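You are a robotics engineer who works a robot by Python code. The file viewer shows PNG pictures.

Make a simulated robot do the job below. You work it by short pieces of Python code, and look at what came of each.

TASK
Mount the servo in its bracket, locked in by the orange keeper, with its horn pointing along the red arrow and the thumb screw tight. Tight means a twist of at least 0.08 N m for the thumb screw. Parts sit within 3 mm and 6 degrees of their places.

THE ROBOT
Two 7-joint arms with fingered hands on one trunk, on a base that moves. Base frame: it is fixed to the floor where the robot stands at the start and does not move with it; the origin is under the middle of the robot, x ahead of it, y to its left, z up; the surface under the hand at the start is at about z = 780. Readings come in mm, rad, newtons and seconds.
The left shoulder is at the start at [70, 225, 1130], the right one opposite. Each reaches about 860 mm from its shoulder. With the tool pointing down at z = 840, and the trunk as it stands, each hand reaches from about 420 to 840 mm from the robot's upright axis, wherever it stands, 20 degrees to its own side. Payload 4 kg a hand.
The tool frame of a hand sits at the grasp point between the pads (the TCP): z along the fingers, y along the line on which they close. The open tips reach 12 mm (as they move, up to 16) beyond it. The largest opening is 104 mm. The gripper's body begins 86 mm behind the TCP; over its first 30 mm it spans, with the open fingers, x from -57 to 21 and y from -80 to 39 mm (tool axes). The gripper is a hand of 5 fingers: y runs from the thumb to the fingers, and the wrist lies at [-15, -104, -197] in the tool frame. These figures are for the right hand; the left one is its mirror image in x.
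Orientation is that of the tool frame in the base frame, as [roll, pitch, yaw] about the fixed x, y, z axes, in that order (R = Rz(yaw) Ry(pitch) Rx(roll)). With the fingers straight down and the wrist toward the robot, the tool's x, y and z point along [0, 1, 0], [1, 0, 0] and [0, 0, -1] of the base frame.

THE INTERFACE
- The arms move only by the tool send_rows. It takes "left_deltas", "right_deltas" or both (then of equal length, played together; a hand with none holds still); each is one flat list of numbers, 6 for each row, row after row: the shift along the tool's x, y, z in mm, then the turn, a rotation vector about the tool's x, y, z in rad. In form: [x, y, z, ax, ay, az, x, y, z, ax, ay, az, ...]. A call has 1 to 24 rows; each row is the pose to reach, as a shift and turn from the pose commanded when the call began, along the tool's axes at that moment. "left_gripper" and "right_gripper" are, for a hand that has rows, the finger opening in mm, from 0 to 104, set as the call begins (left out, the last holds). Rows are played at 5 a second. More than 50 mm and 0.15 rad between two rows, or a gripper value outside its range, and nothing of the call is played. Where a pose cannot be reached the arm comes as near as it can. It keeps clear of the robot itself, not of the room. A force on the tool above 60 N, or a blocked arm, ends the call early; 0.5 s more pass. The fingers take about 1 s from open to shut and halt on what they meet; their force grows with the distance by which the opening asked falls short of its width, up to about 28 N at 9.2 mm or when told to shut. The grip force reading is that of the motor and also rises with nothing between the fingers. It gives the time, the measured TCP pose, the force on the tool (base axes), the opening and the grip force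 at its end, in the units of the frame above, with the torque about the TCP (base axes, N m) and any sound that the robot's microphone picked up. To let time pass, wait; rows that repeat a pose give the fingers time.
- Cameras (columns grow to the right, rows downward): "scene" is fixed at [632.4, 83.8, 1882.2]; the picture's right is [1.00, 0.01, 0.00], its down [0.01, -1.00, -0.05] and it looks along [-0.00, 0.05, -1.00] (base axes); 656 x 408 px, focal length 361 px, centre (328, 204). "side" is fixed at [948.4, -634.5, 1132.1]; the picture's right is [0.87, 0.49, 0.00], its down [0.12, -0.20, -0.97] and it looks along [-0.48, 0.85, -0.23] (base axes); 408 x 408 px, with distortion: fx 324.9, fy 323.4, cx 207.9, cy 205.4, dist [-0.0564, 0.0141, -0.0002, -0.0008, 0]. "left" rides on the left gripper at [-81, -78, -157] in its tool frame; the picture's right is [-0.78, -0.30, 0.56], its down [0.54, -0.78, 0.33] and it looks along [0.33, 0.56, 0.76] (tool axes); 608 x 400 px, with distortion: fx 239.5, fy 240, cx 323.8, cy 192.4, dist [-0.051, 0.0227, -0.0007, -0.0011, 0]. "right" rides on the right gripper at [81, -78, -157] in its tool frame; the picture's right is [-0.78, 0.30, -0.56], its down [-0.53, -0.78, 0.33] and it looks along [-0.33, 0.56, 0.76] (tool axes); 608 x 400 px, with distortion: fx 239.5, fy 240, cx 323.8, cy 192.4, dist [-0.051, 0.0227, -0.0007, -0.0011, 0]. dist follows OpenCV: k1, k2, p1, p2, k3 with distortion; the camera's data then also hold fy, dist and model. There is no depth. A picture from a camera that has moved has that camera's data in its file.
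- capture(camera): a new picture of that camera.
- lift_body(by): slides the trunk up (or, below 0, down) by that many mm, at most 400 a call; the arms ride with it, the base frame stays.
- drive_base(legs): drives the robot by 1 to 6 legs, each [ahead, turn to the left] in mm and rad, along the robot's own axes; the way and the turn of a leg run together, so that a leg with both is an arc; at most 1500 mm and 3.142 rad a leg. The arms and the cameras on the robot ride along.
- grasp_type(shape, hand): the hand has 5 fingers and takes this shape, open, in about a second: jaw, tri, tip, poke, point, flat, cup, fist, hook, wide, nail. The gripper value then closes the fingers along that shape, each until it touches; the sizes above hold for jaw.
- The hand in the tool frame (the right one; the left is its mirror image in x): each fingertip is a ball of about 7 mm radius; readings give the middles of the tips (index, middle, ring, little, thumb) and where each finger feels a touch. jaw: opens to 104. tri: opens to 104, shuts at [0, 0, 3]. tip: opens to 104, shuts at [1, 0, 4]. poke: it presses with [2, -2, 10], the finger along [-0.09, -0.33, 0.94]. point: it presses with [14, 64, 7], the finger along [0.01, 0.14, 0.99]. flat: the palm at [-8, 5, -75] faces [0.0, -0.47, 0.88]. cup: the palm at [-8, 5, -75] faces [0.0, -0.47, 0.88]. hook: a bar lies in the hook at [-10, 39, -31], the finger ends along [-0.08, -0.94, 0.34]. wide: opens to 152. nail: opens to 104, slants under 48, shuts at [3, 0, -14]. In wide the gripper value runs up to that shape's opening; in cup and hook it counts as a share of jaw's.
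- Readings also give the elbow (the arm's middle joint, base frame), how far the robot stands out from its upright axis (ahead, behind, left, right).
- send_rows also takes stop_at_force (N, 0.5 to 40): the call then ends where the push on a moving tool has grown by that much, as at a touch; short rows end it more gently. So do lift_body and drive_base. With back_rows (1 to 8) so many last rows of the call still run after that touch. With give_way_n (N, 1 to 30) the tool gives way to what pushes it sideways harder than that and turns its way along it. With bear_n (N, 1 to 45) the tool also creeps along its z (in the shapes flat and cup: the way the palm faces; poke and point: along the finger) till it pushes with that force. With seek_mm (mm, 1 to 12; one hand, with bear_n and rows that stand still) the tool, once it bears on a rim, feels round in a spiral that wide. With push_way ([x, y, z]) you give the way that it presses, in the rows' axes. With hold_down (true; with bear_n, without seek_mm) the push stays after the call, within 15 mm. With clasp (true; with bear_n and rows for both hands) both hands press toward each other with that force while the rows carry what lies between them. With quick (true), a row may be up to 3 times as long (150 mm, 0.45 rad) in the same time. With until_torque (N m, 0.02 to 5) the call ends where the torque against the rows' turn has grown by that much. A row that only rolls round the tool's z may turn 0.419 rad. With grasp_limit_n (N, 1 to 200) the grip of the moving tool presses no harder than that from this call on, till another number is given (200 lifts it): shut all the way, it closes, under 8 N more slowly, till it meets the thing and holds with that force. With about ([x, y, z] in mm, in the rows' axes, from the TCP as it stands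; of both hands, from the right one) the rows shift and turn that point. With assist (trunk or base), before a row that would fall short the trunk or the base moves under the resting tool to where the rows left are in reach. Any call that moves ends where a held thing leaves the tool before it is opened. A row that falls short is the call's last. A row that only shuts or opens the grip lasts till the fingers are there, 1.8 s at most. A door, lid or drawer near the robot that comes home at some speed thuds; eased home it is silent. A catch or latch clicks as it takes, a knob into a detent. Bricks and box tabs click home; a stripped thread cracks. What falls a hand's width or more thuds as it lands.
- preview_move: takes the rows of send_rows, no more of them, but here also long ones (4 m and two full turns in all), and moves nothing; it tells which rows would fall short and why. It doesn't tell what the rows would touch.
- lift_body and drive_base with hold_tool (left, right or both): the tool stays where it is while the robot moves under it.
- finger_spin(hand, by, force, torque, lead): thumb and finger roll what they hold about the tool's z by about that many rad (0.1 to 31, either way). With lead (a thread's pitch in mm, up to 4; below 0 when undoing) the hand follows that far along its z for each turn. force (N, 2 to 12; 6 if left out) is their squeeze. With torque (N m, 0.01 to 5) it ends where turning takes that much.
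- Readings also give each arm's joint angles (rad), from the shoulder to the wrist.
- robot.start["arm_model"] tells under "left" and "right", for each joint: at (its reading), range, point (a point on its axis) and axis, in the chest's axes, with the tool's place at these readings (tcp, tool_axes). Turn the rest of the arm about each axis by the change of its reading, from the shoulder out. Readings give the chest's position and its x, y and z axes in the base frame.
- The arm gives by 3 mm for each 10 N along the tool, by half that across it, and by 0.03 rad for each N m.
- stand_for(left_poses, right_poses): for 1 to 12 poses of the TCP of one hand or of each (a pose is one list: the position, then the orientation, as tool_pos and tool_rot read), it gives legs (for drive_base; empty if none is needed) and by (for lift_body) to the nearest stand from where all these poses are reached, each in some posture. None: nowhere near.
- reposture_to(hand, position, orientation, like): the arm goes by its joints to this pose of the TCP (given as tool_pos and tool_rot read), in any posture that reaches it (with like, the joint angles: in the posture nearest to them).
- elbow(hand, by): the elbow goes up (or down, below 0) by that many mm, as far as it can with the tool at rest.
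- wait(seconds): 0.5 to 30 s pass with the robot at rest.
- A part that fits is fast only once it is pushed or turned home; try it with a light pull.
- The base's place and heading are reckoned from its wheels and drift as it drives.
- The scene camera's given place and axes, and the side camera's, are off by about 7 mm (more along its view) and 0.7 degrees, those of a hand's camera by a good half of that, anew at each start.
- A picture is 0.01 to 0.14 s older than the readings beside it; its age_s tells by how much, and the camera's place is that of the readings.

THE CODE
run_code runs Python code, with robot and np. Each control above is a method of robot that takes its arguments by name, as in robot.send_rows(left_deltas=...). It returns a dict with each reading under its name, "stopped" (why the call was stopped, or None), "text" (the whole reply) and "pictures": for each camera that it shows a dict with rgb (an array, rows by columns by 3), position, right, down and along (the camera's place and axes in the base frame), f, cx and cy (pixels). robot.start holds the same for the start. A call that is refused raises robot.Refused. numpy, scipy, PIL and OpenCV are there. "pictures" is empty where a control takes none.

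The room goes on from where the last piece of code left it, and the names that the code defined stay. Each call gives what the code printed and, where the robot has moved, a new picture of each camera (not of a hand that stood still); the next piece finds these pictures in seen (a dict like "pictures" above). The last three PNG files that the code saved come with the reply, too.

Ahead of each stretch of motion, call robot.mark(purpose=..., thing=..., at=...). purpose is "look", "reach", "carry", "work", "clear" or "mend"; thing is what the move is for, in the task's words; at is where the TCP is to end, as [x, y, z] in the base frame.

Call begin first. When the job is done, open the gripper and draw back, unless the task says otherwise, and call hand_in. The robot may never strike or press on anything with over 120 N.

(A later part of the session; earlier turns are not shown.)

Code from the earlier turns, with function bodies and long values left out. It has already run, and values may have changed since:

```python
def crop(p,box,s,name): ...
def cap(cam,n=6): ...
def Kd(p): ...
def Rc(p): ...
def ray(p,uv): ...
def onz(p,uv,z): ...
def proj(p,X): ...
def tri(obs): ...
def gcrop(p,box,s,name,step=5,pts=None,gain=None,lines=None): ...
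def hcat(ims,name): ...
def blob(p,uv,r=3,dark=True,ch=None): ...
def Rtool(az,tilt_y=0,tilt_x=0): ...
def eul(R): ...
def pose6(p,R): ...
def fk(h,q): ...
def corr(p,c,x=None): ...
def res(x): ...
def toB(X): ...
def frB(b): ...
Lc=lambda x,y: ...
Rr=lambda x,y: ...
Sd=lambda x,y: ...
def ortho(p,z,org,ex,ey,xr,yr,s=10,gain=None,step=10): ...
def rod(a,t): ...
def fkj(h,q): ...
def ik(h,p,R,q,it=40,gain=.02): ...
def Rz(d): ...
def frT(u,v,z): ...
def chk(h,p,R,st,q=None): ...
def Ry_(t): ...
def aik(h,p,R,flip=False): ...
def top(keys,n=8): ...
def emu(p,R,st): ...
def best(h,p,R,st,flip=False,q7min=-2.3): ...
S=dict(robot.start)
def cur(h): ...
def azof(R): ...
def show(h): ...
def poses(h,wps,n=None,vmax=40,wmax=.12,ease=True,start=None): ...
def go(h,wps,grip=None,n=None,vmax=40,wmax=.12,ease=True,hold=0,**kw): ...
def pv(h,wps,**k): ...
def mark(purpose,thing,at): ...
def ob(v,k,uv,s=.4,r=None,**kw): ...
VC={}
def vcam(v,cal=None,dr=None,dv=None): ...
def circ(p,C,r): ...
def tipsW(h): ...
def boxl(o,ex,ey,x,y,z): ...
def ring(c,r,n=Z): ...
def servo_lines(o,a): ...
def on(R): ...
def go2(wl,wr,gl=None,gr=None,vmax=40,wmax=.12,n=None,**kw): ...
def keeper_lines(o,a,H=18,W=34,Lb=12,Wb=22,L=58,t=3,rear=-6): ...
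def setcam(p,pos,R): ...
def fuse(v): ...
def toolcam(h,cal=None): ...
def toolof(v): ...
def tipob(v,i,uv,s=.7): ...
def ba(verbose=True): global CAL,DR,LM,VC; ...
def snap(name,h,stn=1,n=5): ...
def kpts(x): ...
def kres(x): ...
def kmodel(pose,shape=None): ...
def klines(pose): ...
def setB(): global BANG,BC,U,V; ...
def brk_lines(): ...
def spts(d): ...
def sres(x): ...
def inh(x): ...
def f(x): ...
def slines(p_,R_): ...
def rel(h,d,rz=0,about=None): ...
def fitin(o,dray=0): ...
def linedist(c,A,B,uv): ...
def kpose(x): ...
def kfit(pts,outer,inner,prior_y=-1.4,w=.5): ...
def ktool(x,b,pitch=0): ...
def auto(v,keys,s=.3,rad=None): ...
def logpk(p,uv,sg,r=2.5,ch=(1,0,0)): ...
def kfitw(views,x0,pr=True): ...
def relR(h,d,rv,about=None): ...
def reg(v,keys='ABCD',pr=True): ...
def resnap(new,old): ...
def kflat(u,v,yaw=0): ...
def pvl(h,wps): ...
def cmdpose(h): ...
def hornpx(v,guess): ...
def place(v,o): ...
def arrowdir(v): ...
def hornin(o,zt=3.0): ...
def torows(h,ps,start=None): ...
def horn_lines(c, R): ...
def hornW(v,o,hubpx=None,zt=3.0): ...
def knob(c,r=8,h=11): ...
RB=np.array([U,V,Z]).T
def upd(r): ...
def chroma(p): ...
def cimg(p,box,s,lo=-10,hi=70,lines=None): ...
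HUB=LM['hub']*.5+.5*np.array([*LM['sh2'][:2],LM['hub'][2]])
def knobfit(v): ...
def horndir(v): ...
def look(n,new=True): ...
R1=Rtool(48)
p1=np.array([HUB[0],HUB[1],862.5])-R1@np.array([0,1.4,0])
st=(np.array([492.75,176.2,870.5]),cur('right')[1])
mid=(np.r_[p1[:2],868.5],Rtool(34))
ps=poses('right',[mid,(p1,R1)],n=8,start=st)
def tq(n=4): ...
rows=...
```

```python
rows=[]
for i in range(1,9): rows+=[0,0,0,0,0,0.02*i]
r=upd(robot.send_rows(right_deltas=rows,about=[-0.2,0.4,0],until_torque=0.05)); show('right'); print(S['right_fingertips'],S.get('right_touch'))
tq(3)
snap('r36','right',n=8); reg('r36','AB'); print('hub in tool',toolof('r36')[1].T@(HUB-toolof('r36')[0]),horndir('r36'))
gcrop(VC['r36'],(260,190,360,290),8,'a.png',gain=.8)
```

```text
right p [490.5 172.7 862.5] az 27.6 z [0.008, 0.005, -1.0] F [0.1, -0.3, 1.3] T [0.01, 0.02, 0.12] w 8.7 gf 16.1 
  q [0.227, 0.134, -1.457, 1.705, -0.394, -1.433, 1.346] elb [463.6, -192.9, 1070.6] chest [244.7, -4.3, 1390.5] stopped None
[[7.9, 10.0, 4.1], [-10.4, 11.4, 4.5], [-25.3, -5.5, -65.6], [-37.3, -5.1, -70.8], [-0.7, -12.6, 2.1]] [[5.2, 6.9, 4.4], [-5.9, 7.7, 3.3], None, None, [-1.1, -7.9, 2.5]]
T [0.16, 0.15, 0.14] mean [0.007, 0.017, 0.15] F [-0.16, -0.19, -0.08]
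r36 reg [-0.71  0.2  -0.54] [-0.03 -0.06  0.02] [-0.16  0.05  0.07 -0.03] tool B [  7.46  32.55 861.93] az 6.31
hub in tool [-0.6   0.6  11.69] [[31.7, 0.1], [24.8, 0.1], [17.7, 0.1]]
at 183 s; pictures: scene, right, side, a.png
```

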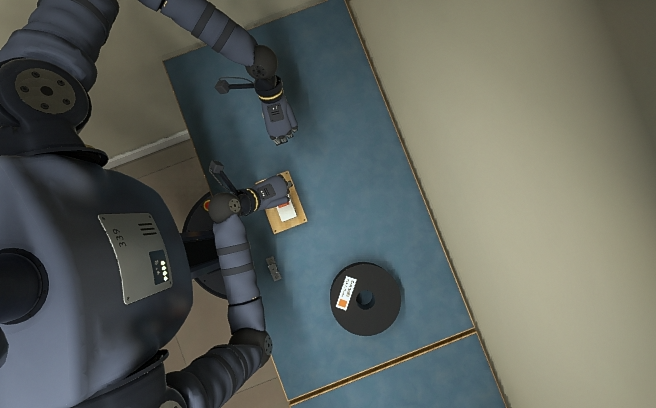

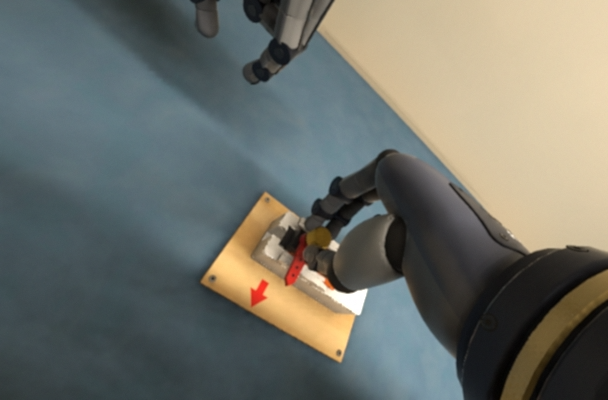

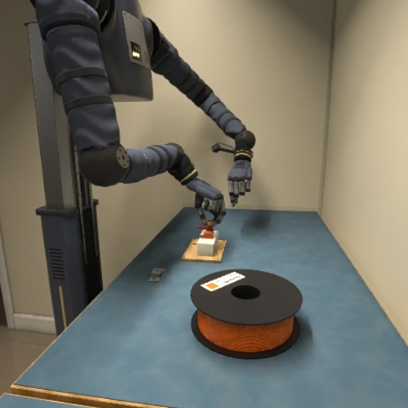

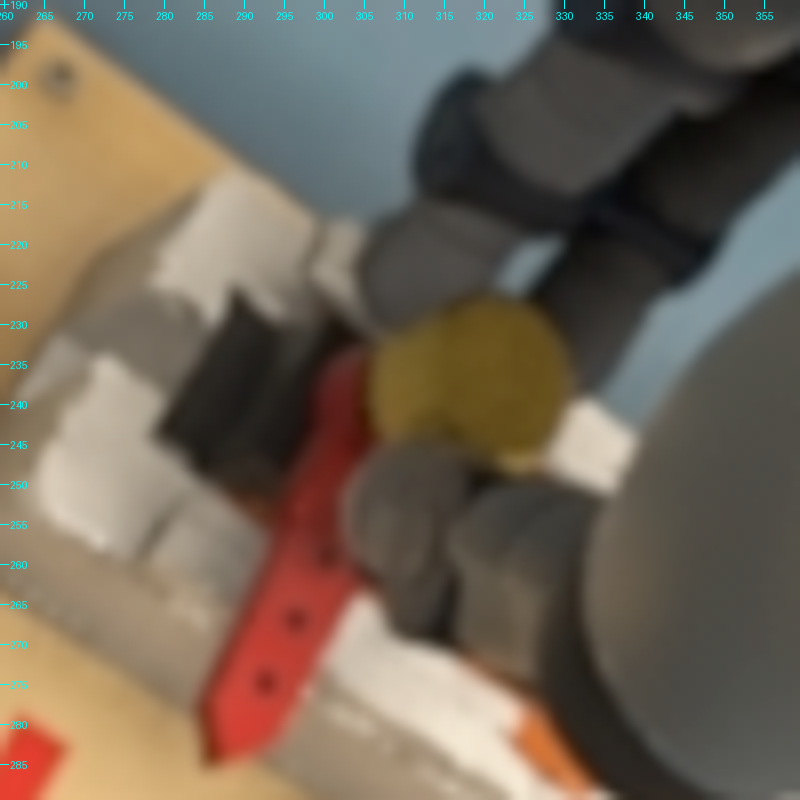

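```python
p,R=cur('right')
pe=p+np.array([0,0,75.])+RB@np.array([-10,-55,0.])
robot.mark(purpose='clear',thing='thumb screw',at=[float(v) for v in pe])
ps=[(p,R),(p,R)]+poses('right',[(p+np.array([0,0,38.]),R),(pe,Rtool(38))],n=7)
rows=torows('right',ps)
t=robot.preview_move(right_deltas=rows)['text']; print(t[:200])
if t.startswith('every row'):
    r=upd(robot.send_rows(right_deltas=rows,right_gripper=60)); show('right'); print(S['right_fingertips'],S.get('right_touch'))
```

```text
every row is in reach
right fingertips at the last pose, as now bent (base frame): [[502.0, 131.0, 933.0], [514.0, 117.0, 933.0], [511.0, 96.0, 1003.0], [518.0, 86.0, 1008.0], [490.0, 110.0, 935.0]]
right p [499.4 118.2 937.9] az 37.7 z [-0.002, -0.005, -1.0] F [0.5, 0.9, 0.1] T [0.01, -0.03, -0.01] w 58.9 gf 0.1 
  q [0.284, 0.346, -1.433, 2.105, -0.251, -1.52, 1.127] elb [501.9, -253.6, 1084.6] chest [244.8, -4.6, 1390.9] stopped None
[[9.1, 36.5, 3.3], [-9.3, 36.7, 4.7], [-24.8, -6.3, -55.8], [-35.9, -8.6, -62.0], [0.2, -37.8, 3.0]] None
at 187 s; pictures: scene, right, side
```

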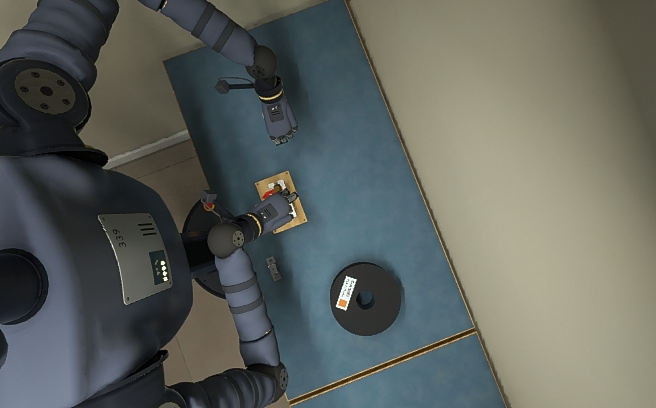

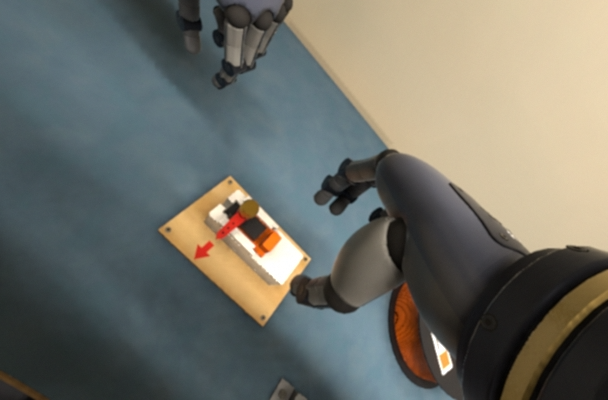

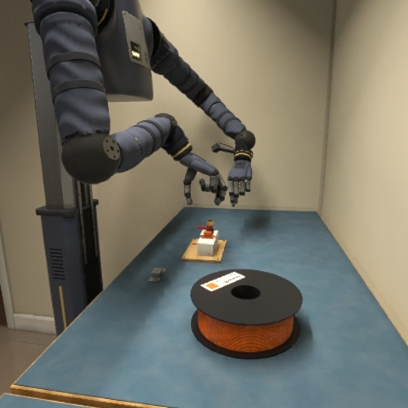

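```python
snap('r37','right',n=10); snap('l37','left',n=10); snap('d37','side',n=10)
try:
    reg('r37','AB'); print(horndir('r37'))
except Exception as e: print(e)
gcrop(VC['r37'],(185,180,315,290),8,'a.png',gain=.8)
gcrop(VC['l37'],(290,70,400,160),9,'b.png',gain=.6)
gcrop(VC['d37'],(178,211,232,266),16,'c.png',gain=.8)
```

```text
r37 reg [-0.41 -0.4  -0.5 ] [ 0.03 -0.06  0.04] [-0.23  0.01  0.17 -0.1 ] tool B [ -2.   -22.19 938.03] az 16.64
[[32.1, 0.2], [25.1, 0.4], [18.0, 0.7]]
at 187 s; pictures: a.png, b.png, c.png
```

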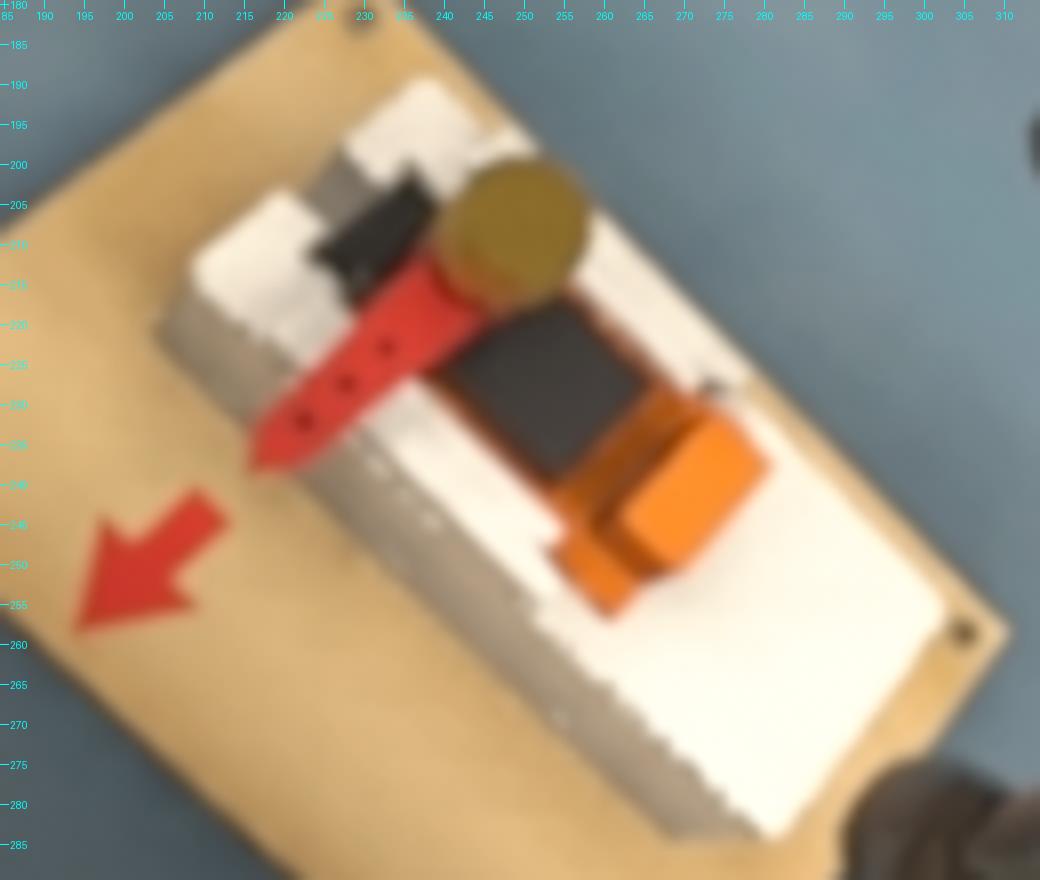

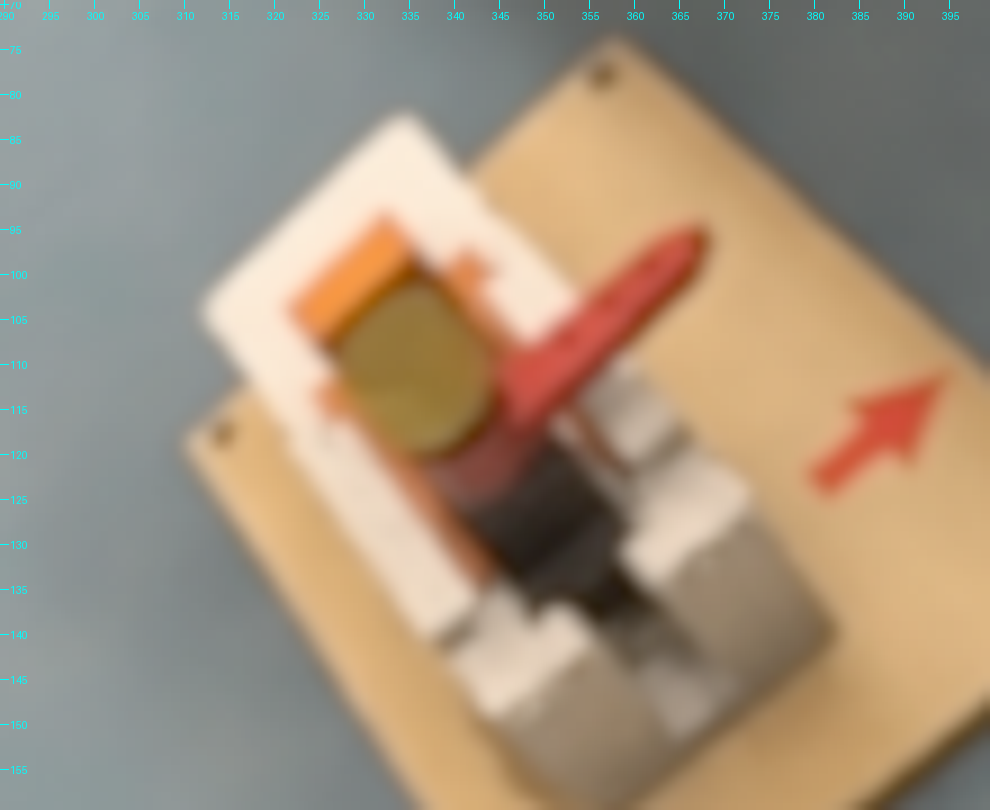

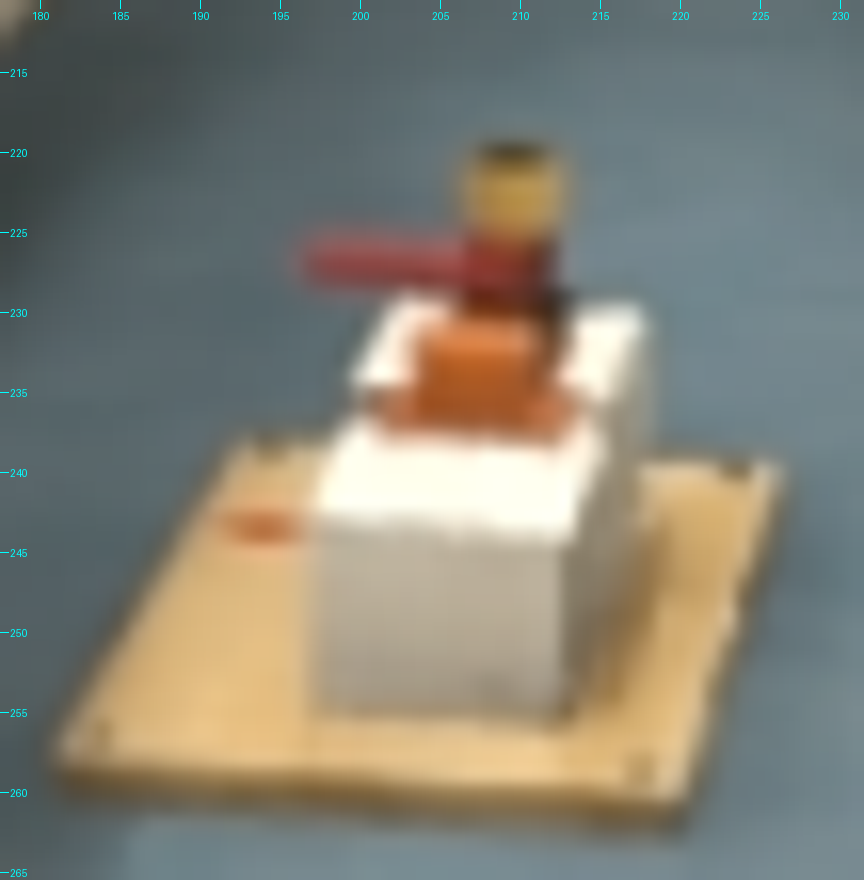

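Request:
hand_in()

```text
Handed in.
```

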